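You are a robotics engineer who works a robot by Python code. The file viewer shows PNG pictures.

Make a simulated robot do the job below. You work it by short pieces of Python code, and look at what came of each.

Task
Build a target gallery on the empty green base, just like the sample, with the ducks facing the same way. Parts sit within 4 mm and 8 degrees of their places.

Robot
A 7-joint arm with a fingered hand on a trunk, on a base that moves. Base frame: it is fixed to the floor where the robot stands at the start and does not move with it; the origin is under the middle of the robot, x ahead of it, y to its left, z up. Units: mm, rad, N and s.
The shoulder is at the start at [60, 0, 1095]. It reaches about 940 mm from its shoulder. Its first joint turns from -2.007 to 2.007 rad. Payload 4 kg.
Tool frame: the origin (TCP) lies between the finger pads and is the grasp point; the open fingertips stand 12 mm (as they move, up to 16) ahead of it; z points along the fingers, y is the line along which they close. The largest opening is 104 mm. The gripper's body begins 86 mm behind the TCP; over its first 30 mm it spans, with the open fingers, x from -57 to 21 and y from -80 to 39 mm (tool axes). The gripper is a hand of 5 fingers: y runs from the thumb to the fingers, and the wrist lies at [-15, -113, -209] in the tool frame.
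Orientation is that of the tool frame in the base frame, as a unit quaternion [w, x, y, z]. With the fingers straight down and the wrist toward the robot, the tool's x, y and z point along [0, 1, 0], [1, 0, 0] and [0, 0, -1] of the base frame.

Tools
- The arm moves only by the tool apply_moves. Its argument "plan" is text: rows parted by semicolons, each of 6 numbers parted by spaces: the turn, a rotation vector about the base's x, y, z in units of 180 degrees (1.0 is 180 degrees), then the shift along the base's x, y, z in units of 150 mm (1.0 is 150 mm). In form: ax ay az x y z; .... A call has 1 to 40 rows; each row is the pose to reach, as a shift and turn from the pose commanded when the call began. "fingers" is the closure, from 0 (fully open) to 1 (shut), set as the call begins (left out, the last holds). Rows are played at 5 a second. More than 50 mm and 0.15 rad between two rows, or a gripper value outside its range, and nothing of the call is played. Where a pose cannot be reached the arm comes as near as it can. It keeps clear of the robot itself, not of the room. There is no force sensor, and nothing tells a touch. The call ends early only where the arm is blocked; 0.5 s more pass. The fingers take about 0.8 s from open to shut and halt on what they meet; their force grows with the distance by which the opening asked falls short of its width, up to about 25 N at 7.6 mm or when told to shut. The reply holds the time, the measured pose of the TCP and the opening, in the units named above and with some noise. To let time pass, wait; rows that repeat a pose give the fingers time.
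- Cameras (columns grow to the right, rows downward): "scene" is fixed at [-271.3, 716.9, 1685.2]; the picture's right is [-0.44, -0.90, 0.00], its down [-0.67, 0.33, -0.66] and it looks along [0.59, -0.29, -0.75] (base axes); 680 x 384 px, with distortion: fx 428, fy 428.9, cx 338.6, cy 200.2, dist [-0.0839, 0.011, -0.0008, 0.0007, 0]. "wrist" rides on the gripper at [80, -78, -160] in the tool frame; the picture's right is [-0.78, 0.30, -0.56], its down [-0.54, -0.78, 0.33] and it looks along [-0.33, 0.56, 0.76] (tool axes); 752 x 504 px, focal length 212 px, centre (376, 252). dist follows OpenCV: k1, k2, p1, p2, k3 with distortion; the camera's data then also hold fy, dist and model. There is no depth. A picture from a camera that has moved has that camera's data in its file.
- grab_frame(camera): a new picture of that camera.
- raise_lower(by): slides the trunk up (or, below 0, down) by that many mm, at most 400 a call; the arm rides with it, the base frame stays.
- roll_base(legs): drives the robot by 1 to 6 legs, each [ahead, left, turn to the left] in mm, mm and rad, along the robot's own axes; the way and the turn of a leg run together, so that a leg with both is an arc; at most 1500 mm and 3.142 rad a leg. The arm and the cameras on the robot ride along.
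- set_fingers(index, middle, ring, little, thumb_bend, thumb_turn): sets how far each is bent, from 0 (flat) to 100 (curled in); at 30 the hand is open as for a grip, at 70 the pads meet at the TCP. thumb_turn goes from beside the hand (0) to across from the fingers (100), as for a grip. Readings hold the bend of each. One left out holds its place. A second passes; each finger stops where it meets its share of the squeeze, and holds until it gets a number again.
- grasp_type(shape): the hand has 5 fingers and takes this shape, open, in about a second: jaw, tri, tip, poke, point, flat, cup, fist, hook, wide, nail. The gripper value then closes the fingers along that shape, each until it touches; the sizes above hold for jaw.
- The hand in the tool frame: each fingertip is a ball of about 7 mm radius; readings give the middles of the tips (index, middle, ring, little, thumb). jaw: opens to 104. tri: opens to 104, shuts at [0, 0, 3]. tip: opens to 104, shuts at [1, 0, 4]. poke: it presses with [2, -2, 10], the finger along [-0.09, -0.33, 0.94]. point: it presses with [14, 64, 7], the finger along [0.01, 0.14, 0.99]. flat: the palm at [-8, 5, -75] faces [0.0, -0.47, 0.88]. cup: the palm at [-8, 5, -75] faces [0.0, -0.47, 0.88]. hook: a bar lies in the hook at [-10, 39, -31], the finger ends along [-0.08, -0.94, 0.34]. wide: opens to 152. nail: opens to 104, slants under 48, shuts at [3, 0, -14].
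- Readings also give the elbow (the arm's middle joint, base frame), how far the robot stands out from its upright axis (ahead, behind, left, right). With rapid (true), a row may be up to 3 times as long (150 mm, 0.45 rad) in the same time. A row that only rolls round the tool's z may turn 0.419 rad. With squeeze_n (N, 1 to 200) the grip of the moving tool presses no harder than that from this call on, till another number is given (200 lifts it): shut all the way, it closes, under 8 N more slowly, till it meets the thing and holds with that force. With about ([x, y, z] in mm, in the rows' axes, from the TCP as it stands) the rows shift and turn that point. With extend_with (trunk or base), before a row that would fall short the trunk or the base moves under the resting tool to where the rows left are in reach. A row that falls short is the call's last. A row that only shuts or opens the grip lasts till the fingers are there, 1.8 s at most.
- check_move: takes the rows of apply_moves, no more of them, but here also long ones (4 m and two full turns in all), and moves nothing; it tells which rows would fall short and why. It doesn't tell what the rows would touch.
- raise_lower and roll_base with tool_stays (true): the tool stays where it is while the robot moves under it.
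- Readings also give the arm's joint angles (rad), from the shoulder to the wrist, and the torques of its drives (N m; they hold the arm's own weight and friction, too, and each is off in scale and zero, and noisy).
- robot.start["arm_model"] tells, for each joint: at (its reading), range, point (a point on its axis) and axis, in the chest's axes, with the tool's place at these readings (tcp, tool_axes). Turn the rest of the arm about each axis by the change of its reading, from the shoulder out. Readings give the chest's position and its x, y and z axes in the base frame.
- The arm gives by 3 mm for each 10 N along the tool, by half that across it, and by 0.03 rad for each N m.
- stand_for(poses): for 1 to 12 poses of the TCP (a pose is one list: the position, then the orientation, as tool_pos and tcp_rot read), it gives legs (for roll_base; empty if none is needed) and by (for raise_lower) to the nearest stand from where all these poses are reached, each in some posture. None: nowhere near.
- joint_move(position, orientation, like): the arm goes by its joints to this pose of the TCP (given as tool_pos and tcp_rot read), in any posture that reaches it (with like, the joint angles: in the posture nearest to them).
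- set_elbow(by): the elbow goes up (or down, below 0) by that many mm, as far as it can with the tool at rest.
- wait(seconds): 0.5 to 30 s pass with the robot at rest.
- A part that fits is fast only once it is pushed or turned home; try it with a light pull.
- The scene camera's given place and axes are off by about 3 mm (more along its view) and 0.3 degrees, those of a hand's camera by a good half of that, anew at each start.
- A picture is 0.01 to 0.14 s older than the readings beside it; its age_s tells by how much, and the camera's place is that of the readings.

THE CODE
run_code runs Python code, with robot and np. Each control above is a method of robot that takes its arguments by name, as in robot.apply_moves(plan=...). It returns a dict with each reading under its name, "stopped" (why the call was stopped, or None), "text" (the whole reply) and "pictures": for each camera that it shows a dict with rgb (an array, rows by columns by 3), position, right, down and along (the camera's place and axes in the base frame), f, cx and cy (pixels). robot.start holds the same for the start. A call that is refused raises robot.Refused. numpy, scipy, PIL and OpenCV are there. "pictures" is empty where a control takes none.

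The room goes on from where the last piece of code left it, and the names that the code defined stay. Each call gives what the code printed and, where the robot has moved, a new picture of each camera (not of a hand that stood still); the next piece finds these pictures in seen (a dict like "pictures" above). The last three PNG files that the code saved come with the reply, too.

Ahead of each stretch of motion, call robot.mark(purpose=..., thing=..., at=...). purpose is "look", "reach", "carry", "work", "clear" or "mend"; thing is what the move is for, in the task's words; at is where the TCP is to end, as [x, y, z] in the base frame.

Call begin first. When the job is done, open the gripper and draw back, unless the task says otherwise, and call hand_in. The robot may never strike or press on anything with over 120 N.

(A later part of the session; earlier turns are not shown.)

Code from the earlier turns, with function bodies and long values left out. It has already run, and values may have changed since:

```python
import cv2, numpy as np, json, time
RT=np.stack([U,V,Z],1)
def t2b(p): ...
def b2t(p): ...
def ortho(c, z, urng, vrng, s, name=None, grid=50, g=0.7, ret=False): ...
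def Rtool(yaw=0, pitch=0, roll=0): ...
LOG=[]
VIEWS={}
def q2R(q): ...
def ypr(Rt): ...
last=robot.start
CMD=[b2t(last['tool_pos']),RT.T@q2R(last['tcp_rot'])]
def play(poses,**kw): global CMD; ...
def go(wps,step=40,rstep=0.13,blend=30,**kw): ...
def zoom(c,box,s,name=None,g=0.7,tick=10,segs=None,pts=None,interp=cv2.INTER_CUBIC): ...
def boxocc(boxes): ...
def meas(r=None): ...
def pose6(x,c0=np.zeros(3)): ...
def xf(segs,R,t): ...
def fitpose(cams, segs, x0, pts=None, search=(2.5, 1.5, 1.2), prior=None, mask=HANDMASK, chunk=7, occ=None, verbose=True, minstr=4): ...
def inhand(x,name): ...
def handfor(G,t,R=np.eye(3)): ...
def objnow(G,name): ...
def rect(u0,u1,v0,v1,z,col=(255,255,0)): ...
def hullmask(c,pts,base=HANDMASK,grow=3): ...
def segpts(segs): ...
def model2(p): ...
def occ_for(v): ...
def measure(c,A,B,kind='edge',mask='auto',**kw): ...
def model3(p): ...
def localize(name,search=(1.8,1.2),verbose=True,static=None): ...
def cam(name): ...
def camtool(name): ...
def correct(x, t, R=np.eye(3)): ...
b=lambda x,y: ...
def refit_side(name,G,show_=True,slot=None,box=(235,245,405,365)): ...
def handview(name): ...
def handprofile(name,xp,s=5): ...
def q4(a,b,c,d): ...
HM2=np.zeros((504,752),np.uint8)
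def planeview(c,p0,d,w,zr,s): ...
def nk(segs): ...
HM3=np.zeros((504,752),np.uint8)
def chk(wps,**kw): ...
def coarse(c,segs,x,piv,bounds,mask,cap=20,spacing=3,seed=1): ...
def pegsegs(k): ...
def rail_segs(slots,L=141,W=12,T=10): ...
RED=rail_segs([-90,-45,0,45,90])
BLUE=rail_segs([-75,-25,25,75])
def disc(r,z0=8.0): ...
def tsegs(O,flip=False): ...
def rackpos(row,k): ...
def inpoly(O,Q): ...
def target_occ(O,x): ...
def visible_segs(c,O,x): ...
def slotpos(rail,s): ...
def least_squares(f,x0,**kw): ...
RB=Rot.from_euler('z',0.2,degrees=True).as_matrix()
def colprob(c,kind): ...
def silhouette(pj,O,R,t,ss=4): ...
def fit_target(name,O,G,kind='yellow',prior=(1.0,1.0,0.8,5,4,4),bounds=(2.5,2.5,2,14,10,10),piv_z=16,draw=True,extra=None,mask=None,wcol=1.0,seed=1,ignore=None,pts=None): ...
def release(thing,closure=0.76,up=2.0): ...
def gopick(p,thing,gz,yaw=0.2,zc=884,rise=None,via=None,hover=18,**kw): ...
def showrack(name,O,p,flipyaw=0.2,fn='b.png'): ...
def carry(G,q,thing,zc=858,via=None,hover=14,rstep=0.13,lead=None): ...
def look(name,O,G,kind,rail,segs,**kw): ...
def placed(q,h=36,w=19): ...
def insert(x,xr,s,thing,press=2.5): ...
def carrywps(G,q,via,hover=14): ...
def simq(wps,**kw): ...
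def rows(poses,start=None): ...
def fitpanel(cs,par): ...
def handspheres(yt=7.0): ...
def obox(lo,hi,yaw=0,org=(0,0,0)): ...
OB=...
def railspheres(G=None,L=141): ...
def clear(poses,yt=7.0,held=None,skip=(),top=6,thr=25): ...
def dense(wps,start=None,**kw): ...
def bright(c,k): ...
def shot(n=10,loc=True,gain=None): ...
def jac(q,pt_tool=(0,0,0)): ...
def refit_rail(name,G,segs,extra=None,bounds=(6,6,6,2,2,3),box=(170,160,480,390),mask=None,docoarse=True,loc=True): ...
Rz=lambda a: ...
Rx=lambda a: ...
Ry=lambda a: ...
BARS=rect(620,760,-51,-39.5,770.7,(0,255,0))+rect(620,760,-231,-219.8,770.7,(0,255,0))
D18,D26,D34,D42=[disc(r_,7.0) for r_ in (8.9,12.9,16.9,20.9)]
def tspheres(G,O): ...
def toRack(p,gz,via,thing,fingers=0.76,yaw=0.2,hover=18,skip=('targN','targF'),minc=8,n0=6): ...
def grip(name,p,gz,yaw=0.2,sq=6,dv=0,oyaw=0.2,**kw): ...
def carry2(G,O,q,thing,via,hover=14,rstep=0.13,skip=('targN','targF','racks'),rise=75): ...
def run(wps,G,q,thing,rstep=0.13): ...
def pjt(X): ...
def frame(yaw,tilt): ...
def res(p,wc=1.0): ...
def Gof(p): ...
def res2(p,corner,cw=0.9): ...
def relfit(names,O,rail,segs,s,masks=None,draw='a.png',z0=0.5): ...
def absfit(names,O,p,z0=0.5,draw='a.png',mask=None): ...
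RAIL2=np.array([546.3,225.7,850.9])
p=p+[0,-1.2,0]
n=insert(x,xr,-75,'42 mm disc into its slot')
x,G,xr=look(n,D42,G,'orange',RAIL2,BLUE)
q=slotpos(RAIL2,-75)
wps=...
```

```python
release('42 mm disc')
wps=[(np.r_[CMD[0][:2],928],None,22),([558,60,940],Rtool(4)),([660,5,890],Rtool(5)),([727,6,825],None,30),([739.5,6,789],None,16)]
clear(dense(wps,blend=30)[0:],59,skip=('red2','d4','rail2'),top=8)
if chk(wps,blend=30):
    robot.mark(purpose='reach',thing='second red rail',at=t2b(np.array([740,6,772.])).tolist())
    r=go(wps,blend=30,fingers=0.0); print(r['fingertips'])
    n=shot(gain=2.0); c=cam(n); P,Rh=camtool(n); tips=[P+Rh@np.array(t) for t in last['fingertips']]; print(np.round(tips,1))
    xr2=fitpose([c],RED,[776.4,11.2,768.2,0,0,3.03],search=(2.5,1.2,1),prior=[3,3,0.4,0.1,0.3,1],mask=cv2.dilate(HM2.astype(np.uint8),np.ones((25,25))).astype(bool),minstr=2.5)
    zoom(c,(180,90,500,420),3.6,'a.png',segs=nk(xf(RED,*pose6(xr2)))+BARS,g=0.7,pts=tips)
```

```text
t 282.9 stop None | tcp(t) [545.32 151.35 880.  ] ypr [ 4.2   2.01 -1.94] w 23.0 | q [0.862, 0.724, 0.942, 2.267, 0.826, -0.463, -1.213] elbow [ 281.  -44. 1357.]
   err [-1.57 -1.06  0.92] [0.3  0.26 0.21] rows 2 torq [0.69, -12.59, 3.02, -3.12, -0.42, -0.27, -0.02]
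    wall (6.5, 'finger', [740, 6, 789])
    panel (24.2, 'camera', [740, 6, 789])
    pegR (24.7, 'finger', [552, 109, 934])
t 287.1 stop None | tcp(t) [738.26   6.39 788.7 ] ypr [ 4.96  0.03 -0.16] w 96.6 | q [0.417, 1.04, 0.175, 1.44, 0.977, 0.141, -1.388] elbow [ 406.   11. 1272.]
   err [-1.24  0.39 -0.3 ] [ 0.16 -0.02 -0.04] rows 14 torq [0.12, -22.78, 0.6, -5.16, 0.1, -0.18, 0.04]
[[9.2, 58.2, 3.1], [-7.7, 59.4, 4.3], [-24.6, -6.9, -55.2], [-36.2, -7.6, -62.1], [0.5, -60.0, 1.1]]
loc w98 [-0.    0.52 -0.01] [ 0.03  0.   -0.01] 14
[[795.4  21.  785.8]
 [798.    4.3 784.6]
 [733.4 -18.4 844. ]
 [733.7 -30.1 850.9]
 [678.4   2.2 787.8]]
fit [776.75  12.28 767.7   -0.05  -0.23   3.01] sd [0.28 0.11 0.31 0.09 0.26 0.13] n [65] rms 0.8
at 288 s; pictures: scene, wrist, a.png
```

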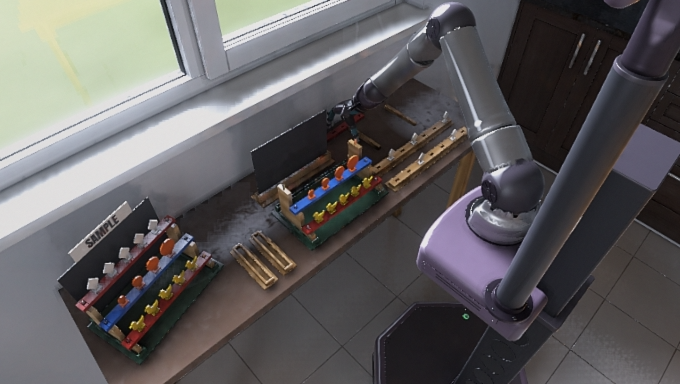

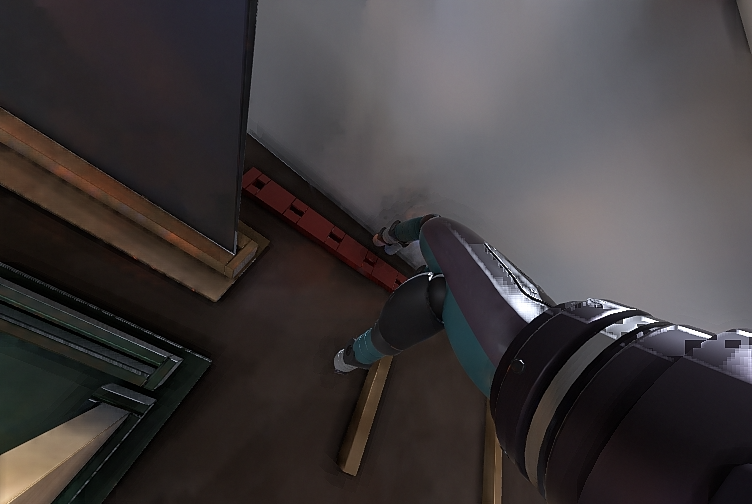

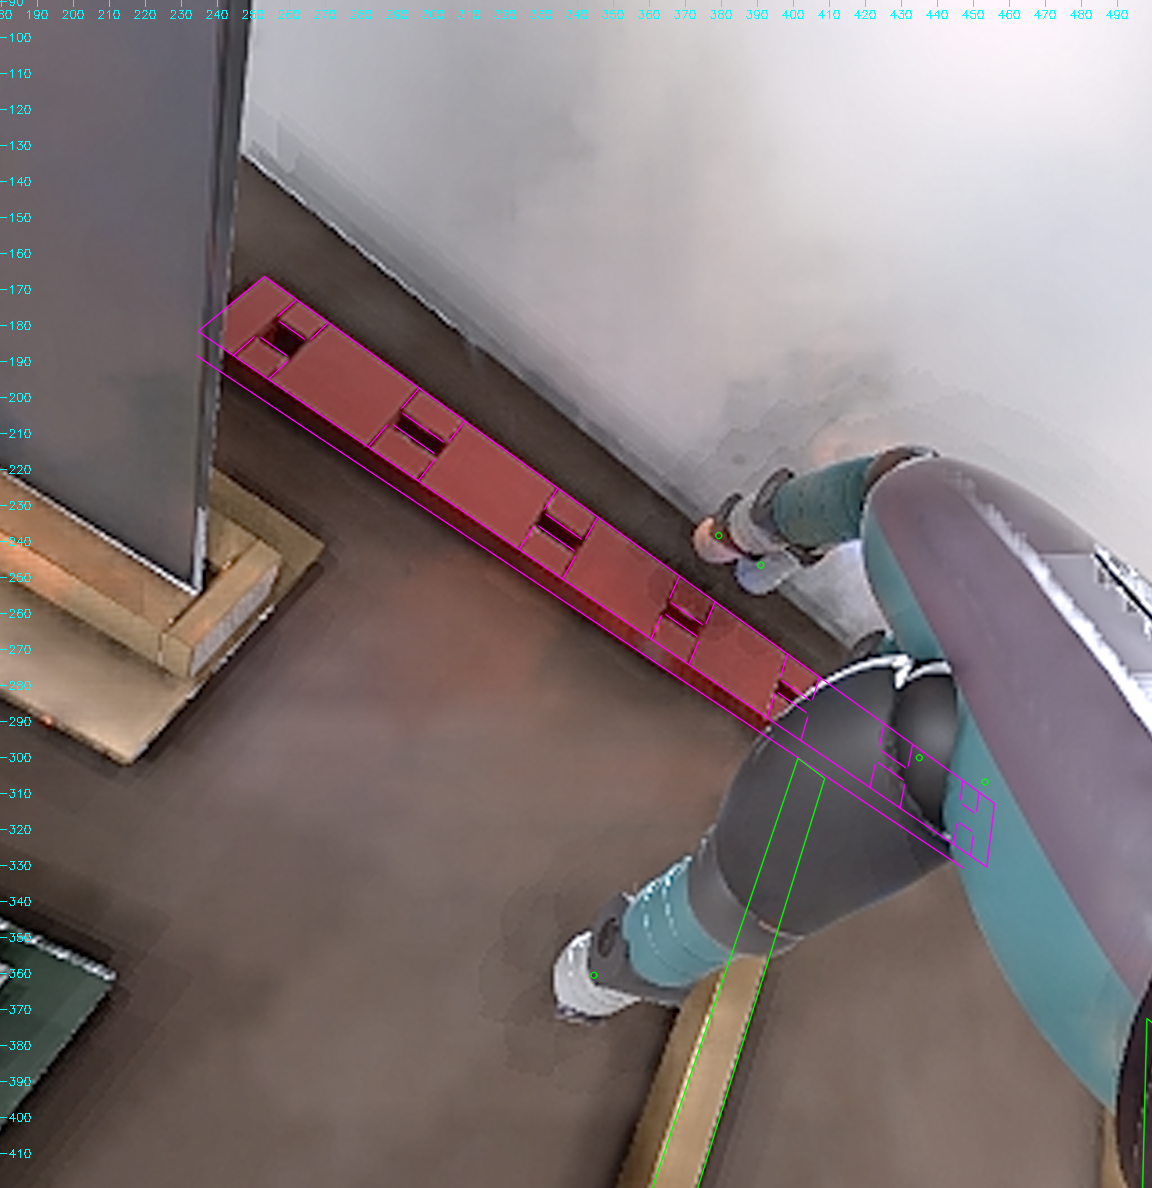

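```python
robot.mark(purpose='work',thing='second red rail, drawn away from the wall',at=t2b(np.array([728,2,772.])).tolist())
wps=[([741.5,6,784],None,6),([741.5,6,772.5],None,5),([728.3,1,772.5],Rtool(8),4.5),([733,3,787],None,9)]
r=go(wps,blend=2,rstep=0.03); print(r['fingertips'])
n=shot(gain=2.0); c=cam(n); P,Rh=camtool(n); tips=[P+Rh@np.array(t) for t in last['fingertips']]; print(np.round(tips,1))
HMW=cv2.dilate(HM2.astype(np.uint8),np.ones((15,15))).astype(bool)
x0=coarse(c,RED,np.r_[765,9,768,0,0,6.],np.array([765,9,768.]),(8,8,0.3,0.1,0.1,5),HMW,cap=12)
xr2=fitpose([c],RED,x0,search=(1.5,1),prior=[3,3,0.4,0.1,0.3,1],mask=HMW,minstr=2.5)
zoom(c,(180,90,500,420),3.6,'a.png',segs=nk(xf(RED,*pose6(xr2)))+BARS,g=0.7,pts=tips)
```

```text
t 290.3 stop None | tcp(t) [730.98   2.01 788.1 ] ypr [ 8.27 -0.28 -0.23] w 96.6 | q [0.464, 1.045, 0.213, 1.445, 0.934, 0.166, -1.435] elbow [ 401.   -4. 1268.]
   err [-2.02 -0.99  1.1 ] [0.19 0.31 0.27] rows 9 torq [0.13, -22.59, 0.97, -5.29, 0.04, -0.03, 0.04]
[[9.3, 59.6, 3.1], [-7.7, 59.4, 4.3], [-24.6, -6.9, -55.2], [-36.2, -7.6, -62.1], [0.5, -60.0, 1.1]]
loc w99 [-0.    0.19  0.06] [ 0.01  0.   -0.  ] 20
[[788.7  20.  784.7]
 [791.    3.1 783.4]
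 [728.1 -23.3 843.2]
 [729.1 -34.9 850. ]
 [671.7  -5.9 787.2]]
fit [765.38   9.05 772.81   2.43   4.74   5.73] sd [0.3  0.21 0.37 0.1  0.26 0.15] n [57] rms 0.99
at 291 s; pictures: scene, wrist, a.png
```

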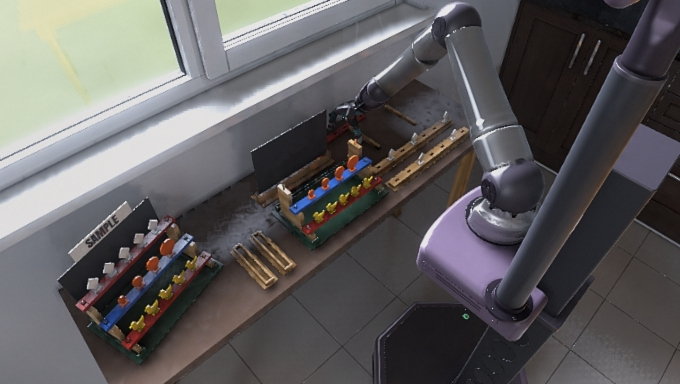

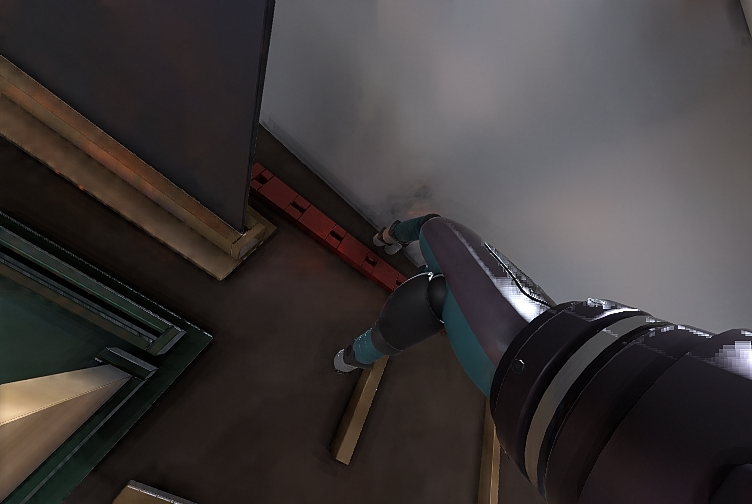

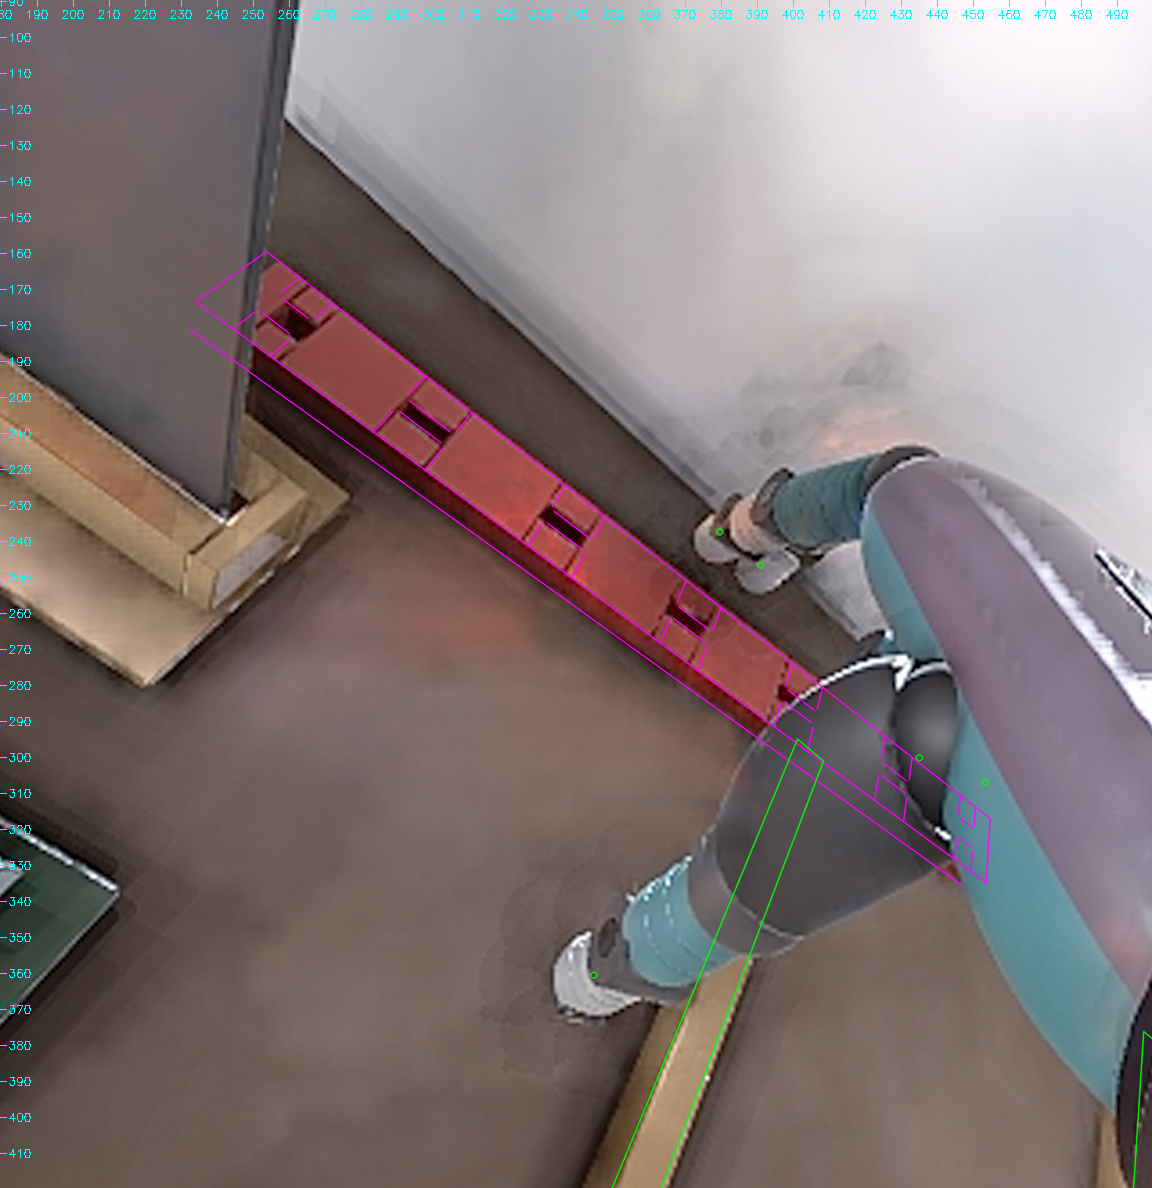

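```python
occp=boxocc([([695,109,760],[706,369,954])])
ortho(c,768,(720,820),(-70,160),6,'b.png',grid=10)
cands_=[]
for u0 in (765,768,771):
    for ps in (4,6,8):
        xx=fitpose([c],RED,[u0,9.5,768,0,0,ps],search=(3,2,1.2,1),prior=[4,4,0.2,0.05,0.2,3],mask=HMW,minstr=2.5,occ=occp,verbose=False); cands_.append(xx.round(1))
print(np.array(cands_))
```

```text
[[770.5  10.4 768.   -0.   -0.    6.5]
 [761.    9.9 768.   -0.   -0.    4.1]
 [768.5  10.4 768.   -0.   -0.1  10.3]
 [769.   10.3 768.    0.   -0.1   4.1]
 [769.   10.3 768.    0.   -0.1   4.1]
 [772.5  11.4 768.   -0.   -0.    9.8]
 [769.   10.3 768.    0.   -0.1   4.1]
 [769.   10.3 768.    0.   -0.1   4.1]
 [770.6  10.4 768.    0.    0.    6. ]]
at 291 s; pictures: b.png
```

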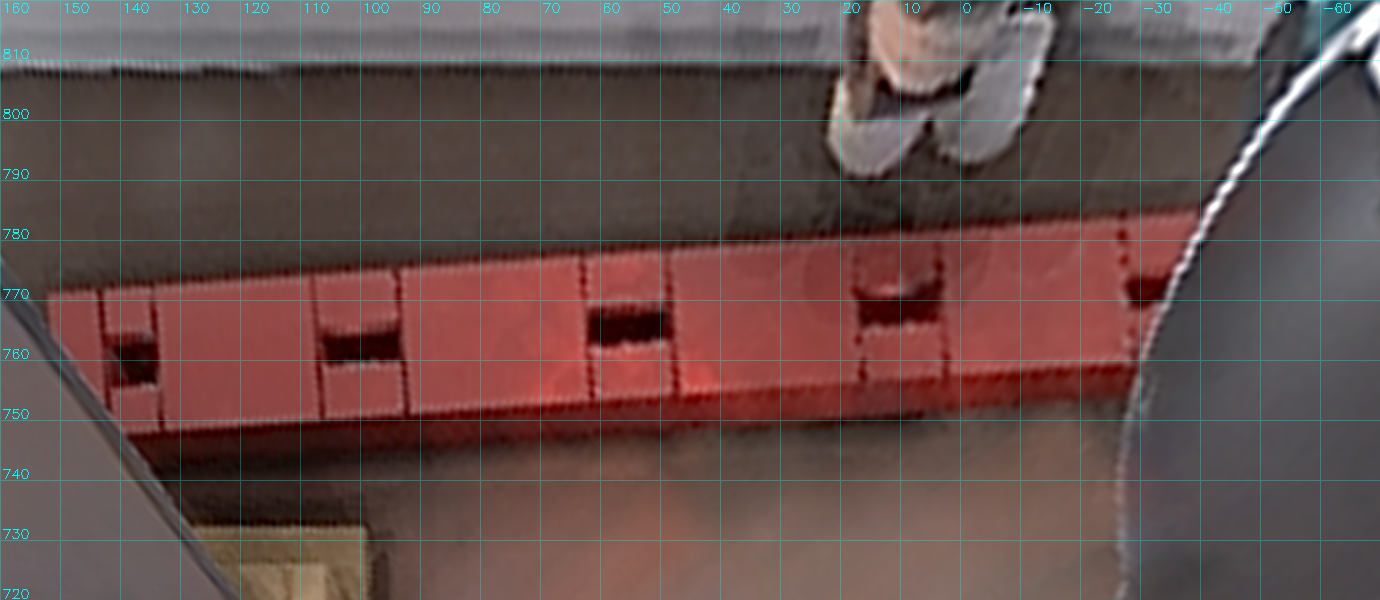

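```python
xr2=np.array([769.0,10.3,768,0,0,4.1])
robot.mark(purpose='reach',thing='middle of the second red rail',at=t2b(np.array([761,9,772.])).tolist())
wps=[([738,4,787],Rtool(7.5),5),([758,8,786],Rtool(7),9),([758.3,8,781],None,5)]
clear([(np.array([757.5,8,774.]),Rtool(7))],33,skip=('red2',))
r=go(wps,blend=2,fingers=0.505); print(r['fingertips'],r['bend'])
P,Rh=meas(); print(np.round([P+Rh@np.array(t) for t in r['fingertips']],1)[[0,1,4]])
```

```text
wall (6.0, 'finger', [758, 8, 774])
    panel (13.7, 'camera', [758, 8, 774])
t 292.9 stop None | tcp(t) [757.65   7.33 783.1 ] ypr [ 7.28 -0.13  0.22] w 50.9 | q [0.37, 1.087, 0.122, 1.347, 0.927, 0.202, -1.335] elbow [ 418.   17. 1258.]
   err [-0.65 -0.67  2.1 ] [-0.24  0.1   0.28] rows 6 torq [0.87, -22.56, 0.83, -5.79, 0.12, -0.31, -0.05]
[[8.9, 31.8, 3.8], [-8.9, 31.4, 3.8], [-24.6, -6.9, -55.2], [-36.0, -8.4, -61.0], [1.1, -32.8, 2.6]] [51.0, 51.0, 95.0, 96.0, 50.0, 100.0]
[[788.1  20.2 779.2]
 [789.9   2.5 779.3]
 [725.    4.2 780.6]]
at 293 s; pictures: scene, wrist
```

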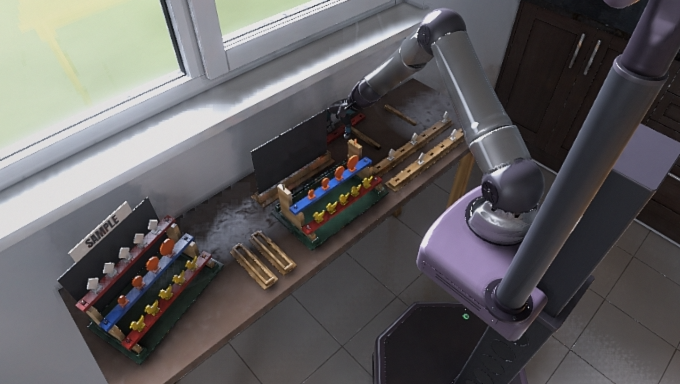

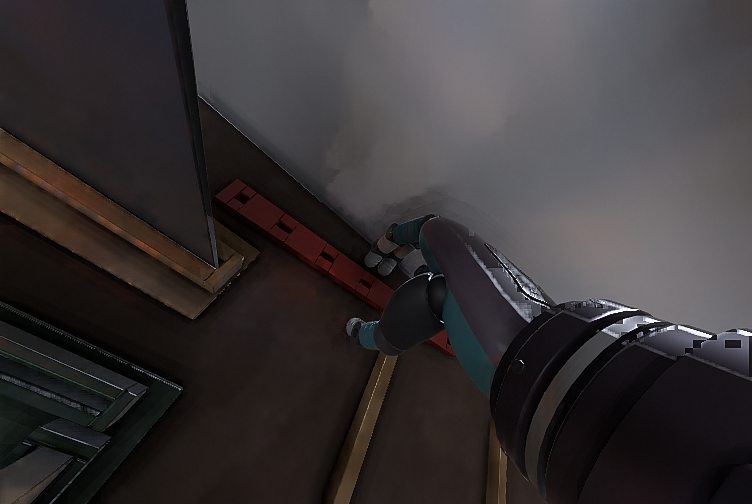

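```python
import inspect
n=shot(gain=2,loc=False); print(n)
from PIL import Image
Image.fromarray(VIEWS[n]['rgb']).resize((1504,1008)).save('a.png')
print(last['text'])
print(meas())
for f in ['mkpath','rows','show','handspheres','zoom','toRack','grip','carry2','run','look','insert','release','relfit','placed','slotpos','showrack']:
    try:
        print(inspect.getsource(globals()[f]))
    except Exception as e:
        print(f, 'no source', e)
print(OB.keys())
```

```text
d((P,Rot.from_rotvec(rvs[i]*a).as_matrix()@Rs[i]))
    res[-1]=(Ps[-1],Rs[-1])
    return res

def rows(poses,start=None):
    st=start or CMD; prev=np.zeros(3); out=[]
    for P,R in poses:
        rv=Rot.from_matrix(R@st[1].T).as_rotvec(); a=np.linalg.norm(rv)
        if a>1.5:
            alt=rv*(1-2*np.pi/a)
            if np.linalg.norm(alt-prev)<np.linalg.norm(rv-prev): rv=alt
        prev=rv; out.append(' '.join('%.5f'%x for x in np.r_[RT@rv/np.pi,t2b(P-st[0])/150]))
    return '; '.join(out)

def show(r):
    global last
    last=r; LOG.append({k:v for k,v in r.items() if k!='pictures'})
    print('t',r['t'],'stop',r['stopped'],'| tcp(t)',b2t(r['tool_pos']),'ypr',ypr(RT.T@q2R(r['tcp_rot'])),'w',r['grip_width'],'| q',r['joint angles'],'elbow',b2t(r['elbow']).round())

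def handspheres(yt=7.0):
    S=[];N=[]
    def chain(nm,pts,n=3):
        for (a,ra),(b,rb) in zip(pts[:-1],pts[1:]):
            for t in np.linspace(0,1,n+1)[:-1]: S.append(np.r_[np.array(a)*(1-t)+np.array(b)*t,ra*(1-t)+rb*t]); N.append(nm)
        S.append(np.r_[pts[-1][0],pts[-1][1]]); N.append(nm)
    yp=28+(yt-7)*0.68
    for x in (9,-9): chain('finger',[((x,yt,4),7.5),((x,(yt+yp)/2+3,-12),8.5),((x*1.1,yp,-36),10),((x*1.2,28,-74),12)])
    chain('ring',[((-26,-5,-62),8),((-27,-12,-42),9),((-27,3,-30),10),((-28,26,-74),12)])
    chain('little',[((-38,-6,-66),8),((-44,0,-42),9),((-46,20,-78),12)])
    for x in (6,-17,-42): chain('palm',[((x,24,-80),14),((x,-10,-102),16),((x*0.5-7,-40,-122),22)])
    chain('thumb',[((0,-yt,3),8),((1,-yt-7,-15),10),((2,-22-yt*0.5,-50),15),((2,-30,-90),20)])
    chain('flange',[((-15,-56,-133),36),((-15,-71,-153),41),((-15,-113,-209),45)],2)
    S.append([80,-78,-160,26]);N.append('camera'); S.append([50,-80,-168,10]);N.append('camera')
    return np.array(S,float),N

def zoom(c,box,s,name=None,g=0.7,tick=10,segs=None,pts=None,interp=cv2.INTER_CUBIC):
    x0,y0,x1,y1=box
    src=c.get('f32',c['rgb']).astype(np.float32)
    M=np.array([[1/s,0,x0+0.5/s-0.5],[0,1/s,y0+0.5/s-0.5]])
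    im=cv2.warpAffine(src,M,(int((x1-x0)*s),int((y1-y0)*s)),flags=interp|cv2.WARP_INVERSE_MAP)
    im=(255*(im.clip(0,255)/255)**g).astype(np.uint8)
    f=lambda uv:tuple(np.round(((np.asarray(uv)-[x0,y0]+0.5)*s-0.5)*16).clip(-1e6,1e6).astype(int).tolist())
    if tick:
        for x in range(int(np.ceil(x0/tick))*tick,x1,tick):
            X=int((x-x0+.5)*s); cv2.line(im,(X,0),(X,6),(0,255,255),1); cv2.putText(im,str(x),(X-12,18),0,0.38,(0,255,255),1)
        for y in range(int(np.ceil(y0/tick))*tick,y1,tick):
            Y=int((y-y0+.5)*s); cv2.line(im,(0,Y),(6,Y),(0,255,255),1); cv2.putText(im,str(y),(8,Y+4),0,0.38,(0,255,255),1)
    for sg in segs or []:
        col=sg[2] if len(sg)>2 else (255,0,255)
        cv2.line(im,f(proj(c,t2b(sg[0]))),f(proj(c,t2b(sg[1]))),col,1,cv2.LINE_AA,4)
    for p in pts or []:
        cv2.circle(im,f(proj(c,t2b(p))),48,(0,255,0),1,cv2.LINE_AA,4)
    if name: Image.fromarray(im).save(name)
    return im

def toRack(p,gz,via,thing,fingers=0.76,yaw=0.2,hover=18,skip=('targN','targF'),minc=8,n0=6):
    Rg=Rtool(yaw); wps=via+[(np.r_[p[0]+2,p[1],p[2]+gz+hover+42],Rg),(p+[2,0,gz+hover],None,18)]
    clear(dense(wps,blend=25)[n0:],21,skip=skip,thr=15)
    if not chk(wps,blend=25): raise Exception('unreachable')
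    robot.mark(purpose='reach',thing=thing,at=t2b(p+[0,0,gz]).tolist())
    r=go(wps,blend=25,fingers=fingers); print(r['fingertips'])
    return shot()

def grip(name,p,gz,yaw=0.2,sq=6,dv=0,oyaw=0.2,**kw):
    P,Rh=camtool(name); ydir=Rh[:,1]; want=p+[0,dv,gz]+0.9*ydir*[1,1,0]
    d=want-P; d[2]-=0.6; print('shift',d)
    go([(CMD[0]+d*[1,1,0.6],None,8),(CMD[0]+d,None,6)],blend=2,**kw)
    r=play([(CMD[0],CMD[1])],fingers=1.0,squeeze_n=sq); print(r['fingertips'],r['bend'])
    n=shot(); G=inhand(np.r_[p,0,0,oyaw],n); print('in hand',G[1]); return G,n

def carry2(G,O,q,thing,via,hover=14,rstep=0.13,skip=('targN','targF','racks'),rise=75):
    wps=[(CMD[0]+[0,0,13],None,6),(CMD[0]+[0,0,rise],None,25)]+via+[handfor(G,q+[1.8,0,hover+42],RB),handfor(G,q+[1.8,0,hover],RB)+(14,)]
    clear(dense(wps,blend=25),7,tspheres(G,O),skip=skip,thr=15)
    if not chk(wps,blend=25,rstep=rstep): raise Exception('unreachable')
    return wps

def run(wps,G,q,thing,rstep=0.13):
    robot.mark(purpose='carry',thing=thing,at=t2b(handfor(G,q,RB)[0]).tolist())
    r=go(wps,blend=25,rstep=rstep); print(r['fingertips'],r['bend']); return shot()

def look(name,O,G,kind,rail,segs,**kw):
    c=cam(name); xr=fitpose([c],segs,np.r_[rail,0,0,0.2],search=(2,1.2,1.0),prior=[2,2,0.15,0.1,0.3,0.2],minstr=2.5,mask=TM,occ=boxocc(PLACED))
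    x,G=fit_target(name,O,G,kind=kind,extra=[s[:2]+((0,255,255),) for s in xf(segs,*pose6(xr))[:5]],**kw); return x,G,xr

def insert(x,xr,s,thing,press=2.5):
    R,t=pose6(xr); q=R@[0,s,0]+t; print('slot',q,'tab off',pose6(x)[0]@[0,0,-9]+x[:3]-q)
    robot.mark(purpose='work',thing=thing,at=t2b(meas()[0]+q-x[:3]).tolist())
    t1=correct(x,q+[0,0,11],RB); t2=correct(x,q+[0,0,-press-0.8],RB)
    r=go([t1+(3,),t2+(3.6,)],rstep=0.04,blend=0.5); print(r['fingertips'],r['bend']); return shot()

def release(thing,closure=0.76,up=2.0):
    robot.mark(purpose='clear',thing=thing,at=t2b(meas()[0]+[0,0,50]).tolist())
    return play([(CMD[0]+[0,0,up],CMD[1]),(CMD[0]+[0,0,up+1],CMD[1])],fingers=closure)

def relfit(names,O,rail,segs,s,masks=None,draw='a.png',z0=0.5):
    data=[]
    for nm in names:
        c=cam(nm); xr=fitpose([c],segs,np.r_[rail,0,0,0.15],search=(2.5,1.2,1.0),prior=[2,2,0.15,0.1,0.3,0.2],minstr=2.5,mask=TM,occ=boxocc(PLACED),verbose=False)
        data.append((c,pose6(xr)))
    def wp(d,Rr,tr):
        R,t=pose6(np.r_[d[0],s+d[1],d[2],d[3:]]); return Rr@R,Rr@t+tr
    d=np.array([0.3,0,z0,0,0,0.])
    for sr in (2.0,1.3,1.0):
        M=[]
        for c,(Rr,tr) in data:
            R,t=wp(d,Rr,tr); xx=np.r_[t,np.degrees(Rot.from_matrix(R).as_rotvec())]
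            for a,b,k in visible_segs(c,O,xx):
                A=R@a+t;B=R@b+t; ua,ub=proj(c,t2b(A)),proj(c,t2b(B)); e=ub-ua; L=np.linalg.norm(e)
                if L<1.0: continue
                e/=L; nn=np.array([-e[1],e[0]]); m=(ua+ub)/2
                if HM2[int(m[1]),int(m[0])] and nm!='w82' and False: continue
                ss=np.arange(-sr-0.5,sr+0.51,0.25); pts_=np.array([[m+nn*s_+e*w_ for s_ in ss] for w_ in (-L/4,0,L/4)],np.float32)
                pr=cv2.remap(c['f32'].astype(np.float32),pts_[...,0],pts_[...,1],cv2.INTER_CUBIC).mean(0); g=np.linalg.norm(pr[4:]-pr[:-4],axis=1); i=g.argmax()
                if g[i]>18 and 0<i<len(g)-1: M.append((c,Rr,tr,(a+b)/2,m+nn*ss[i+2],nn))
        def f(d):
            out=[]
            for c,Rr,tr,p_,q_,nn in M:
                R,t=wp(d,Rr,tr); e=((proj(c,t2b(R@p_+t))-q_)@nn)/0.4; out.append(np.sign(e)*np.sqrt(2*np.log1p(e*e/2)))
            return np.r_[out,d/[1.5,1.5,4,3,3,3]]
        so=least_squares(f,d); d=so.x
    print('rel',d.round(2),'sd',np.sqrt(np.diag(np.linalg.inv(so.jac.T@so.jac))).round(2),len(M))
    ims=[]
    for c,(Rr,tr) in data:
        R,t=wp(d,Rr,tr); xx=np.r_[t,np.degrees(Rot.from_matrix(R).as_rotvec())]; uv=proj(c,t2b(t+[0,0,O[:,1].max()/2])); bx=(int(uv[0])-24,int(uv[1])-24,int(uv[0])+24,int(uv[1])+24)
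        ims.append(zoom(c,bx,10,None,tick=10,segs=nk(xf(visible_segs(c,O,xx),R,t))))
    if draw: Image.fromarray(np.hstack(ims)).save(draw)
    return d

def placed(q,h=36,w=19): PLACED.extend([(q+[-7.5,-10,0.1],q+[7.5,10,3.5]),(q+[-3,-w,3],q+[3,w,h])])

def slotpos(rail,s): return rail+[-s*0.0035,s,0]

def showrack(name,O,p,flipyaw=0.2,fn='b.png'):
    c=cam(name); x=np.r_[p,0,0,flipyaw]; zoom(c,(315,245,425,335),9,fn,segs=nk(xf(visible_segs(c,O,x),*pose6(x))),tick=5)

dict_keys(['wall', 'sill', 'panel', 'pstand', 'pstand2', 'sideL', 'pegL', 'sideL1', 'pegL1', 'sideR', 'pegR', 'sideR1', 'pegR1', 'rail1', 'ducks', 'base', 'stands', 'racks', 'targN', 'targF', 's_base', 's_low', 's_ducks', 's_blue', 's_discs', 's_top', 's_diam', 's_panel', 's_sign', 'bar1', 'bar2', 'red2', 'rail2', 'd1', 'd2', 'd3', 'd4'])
at 293 s; pictures: a.png
```

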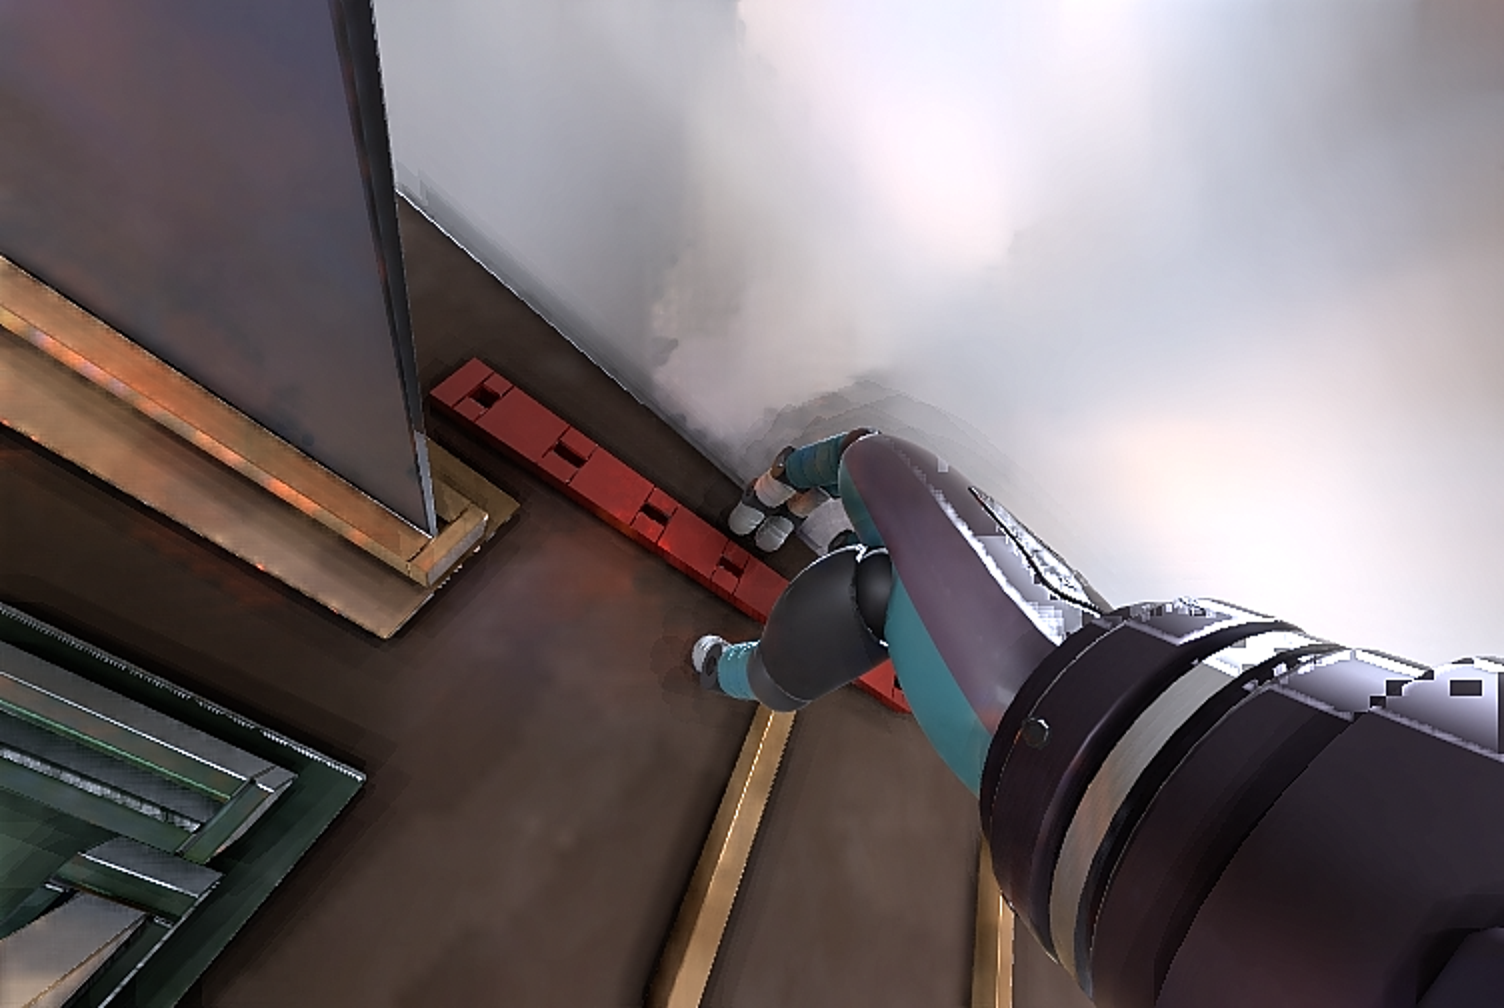

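```python
print(last['joint torques'], last['fingertips'], last['bend'])
robot.mark(purpose='reach',thing='second red rail',at=t2b(np.array([762.3,8.5,771.5])).tolist())
r=go([(np.array([758.9,8,774.5]),None,3.5)],blend=0.5); print(r['fingertips'],r['bend'])
P,Rh=meas()
print([(P+Rh@np.array(p)).round(1) for p in np.array(last['fingertips'])[[0,1,4]]])
n=shot(gain=2,loc=False); c=cam(n)
zoom(c,(290,190,450,360),6,'a.png',segs=nk(xf(RED,*pose6(xr2))),g=0.7)
```

```text
[0.87, -22.56, 0.83, -5.79, 0.12, -0.31, -0.05] [[8.9, 31.8, 3.8], [-8.9, 31.4, 3.8], [-24.6, -6.9, -55.2], [-36.0, -8.4, -61.0], [1.1, -32.8, 2.6]] [51.0, 51.0, 95.0, 96.0, 50.0, 100.0]
t 293.8 stop None | tcp(t) [757.3    6.49 774.6 ] ypr [ 7.28 -0.13  0.22] w 51.2 | q [0.38, 1.107, 0.138, 1.339, 0.927, 0.188, -1.347] elbow [ 421.   15. 1251.]
   err [-1.6  -1.51  0.1 ] [-0.24  0.1   0.28] rows 2 torq [0.67, -22.75, 0.97, -5.71, 0.1, -0.28, -0.05]
[[8.9, 31.8, 3.8], [-9.5, 32.1, 4.1], [-24.6, -6.9, -55.2], [-36.0, -8.4, -61.0], [0.1, -33.8, 4.0]] [51.0, 50.0, 95.0, 96.0, 50.0, 100.0]
[array([787.7,  19.3, 770.7]), array([790.3,   1.1, 770.5]), array([723.8,   2.3, 770.7])]
at 294 s; pictures: scene, wrist, a.png
```

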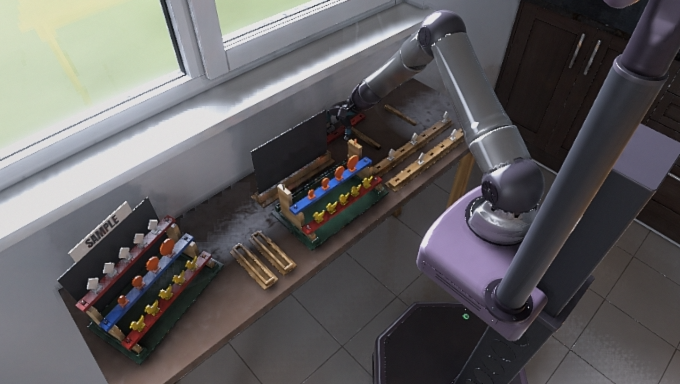

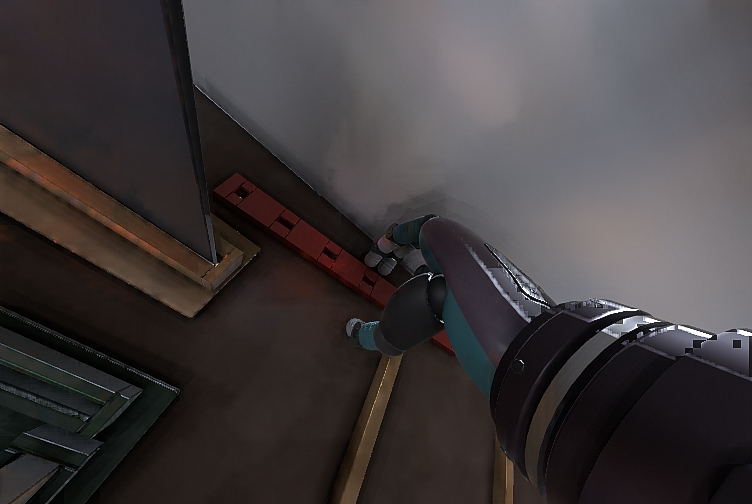

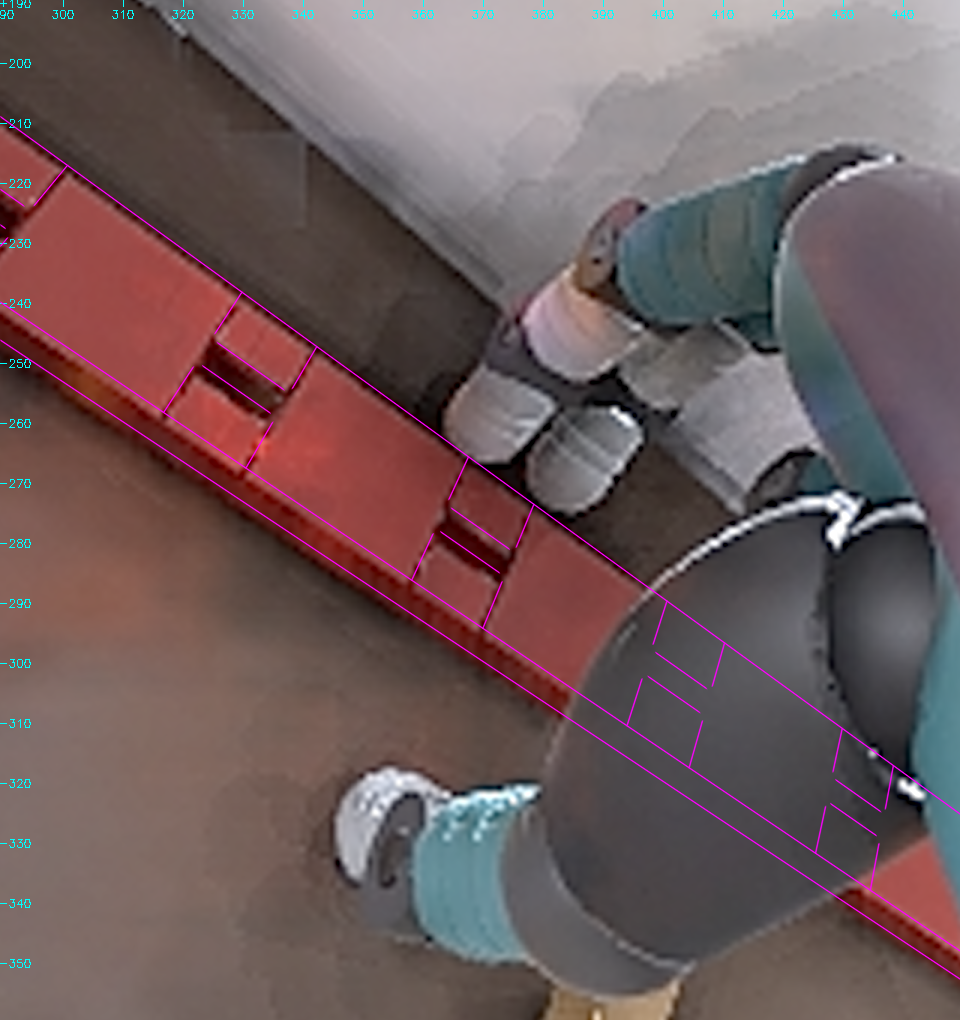

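```python
for i,r in enumerate(LOG):
    p=b2t(r['tool_pos'])
    if p[2]<800 and p[0]>600:
        ft=np.array(r['fingertips'])
        print(i,r['t'],p.round(1),np.round(ypr(RT.T@q2R(r['tcp_rot'])),1),'w',r['grip_width'],ft[[0,1,4],1:].round(1).tolist(),r['joint torques'][1])
```

```text
24 50.0 [ 610.2 -398.7  772.3] [-89.6   0.   -0.1] w 38.4 [[26.0, 4.0], [26.0, 4.1], [-27.5, 2.4]] -22.32
25 50.8 [ 611.  -401.6  772.3] [-89.7   0.3  -0.3] w 18.1 [[17.7, 5.5], [17.0, 5.3], [-20.2, 3.1]] -20.74
64 157.4 [765.  443.7 791.8] [ 0.6 -0.3  0.1] w 33.6 [[24.2, 4.5], [24.3, 4.4], [-24.3, 2.9]] -24.21
65 159.1 [768.4 446.9 778.1] [0.6 1.9 0.2] w 32.5 [[24.2, 4.5], [20.2, 2.3], [-24.3, 2.9]] -16.98
66 160.4 [761.3 445.9 789.3] [ 0.4 -0.2 -0. ] w 35.7 [[24.2, 4.5], [26.9, 4.5], [-25.2, 2.3]] -24.86
67 161.3 [743.9 447.5 786. ] [ 4.5 -0.3  0.2] w 33.6 [[24.2, 4.5], [24.1, 3.9], [-25.2, 2.3]] -24.6
68 162.1 [743.7 447.6 786.1] [ 4.5 -0.3  0.2] w 76.9 [[45.1, 3.6], [45.3, 3.7], [-47.5, 3.4]] -23.91
69 163.7 [748.1 442.  772.3] [4.6 0.2 0.3] w 77.1 [[45.1, 3.6], [45.3, 3.7], [-47.5, 3.4]] -20.0
70 164.6 [747.7 442.6 772.3] [ 4.5 -0.   0.2] w 62.2 [[39.9, 4.6], [38.6, 2.5], [-37.3, 3.5]] -21.68
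71 166.5 [746.  441.7 772.9] [ 4.5 -0.1  0.2] w 32.4 [[14.6, 5.1], [20.5, 3.8], [-33.3, 2.9]] -22.21
72 169.3 [747.8 480.4 775.7] [11.2  0.2 -0.1] w 18.1 [[6.2, 5.7], [10.8, 1.3], [-25.7, 3.3]] -24.78
73 171.1 [718.8 568.1 777.6] [12.8 -0.2  0.1] w 17.0 [[6.7, 5.8], [11.8, 1.8], [-26.2, 2.7]] -25.99
74 172.0 [718.2 568.8 775.2] [12.8 -0.2  0.1] w 45.4 [[26.5, 4.4], [26.9, 2.7], [-38.9, 2.5]] -25.22
75 173.8 [751.  458.5 789.6] [21.6 -0.2 -0.2] w 52.2 [[33.5, 4.3], [32.9, 4.3], [-35.6, 2.9]] -24.16
76 175.9 [748.9 467.6 772.8] [22.  -0.2 -0.1] w 38.6 [[27.2, 4.2], [27.0, 3.9], [-28.1, 2.1]] -21.92
77 176.8 [748.7 467.8 772.3] [22.  -0.5 -0.3] w 20.8 [[16.4, 2.8], [18.3, 4.0], [-21.8, 4.0]] -20.84
85 196.9 [ 705.9 -134.1  797.3] [-0.6 -0.   0.3] w 2.1 [[5.9, 5.1], [7.0, 4.2], [-13.6, 2.8]] -22.67
86 198.0 [ 705.7 -135.7  788.3] [-0.6 -0.1  0.2] w 2.1 [[5.9, 5.1], [7.0, 4.2], [-13.6, 2.8]] -20.62
87 199.7 [ 705.7 -134.2  785.8] [-0.6 -0.   0.3] w 43.2 [[28.8, 3.9], [29.1, 4.3], [-30.0, 2.8]] -21.94
88 201.7 [ 668.9 -134.2  797.1] [ 1.3 -0.   0.2] w 43.6 [[28.8, 3.9], [29.4, 3.8], [-30.0, 2.8]] -21.12
89 203.3 [ 689.5 -135.1  778.8] [ 1.3 -0.   0.2] w 43.6 [[28.8, 3.9], [29.4, 3.8], [-30.0, 2.8]] -21.01
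90 205.0 [ 689.3 -135.2  778.7] [ 1.3 -0.   0.2] w 18.6 [[13.2, 3.4], [12.2, 3.8], [-21.0, 2.5]] -21.12
127 287.1 [738.3   6.4 788.7] [ 5.   0.  -0.2] w 96.6 [[58.2, 3.1], [59.4, 4.3], [-60.0, 1.1]] -22.78
128 290.3 [731.    2.  788.1] [ 8.3 -0.3 -0.2] w 96.6 [[59.6, 3.1], [59.4, 4.3], [-60.0, 1.1]] -22.59
129 292.9 [757.7   7.3 783.1] [ 7.3 -0.1  0.2] w 50.9 [[31.8, 3.8], [31.4, 3.8], [-32.8, 2.6]] -22.56
130 293.8 [757.3   6.5 774.6] [ 7.3 -0.1  0.2] w 51.2 [[31.8, 3.8], [32.1, 4.1], [-33.8, 4.0]] -22.75
at 294 s; pictures: none, as the robot has not moved
```

```python
r=play([(np.array([760.0,8.3,774.0]),Rtool(7.6)),(np.array([762.0,8.8,773.0]),Rtool(8.2)),(np.array([763.2,9.0,771.0]),Rtool(8.5)),(np.array([763.3,9.0,768.8]),Rtool(8.5))],fingers=0.64); print(r['fingertips'],r['bend'])
P,Rh=meas()
print([(P+Rh@np.array(p)).round(1) for p in np.array(last['fingertips'])[[0,1,4]]])
n=shot(gain=2,loc=False); c=cam(n)
x=coarse(c,RED,xr2,xr2[:3],(6,4,0.01,0.01,0.01,5),HM3,cap=12)
x=fitpose([c],RED,x,search=(1.3,1.0),prior=[3,3,0.3,0.3,0.3,3],mask=HM3,minstr=2.5); print(x)
zoom(c,(190,150,480,390),4,'a.png',segs=nk(xf(RED,*pose6(x))),g=0.7)
```

```text
t 295.1 stop None | tcp(t) [762.7    9.15 771.7 ] ypr [ 8.36 -0.07  0.32] w 37.2 | q [0.367, 1.124, 0.12, 1.309, 0.937, 0.215, -1.361] elbow [ 422.   22. 1244.]
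   err [-0.6   0.15  2.9 ] [-0.32  0.02 -0.14] rows 4 torq [0.03, -19.54, -0.18, -3.35, 0.01, 0.13, -0.01]
[[8.3, 25.7, 4.5], [-9.2, 25.6, 4.0], [-24.6, -6.9, -55.2], [-35.9, -7.3, -62.7], [0.1, -25.1, 3.4]] [56.0, 56.0, 95.0, 96.0, 56.0, 100.0]
[array([786.9,  21.1, 767.1]), array([789.4,   3.7, 767.7]), array([737.8,   5.6, 768.3])]
fit [768.85  10.97 765.86   0.99  -0.96   4.72] sd [0.1  0.09 0.19 0.12 0.24 0.07] n [115] rms 0.69
[768.85  10.97 765.86   0.99  -0.96   4.72]
at 295 s; pictures: scene, wrist, a.png
```

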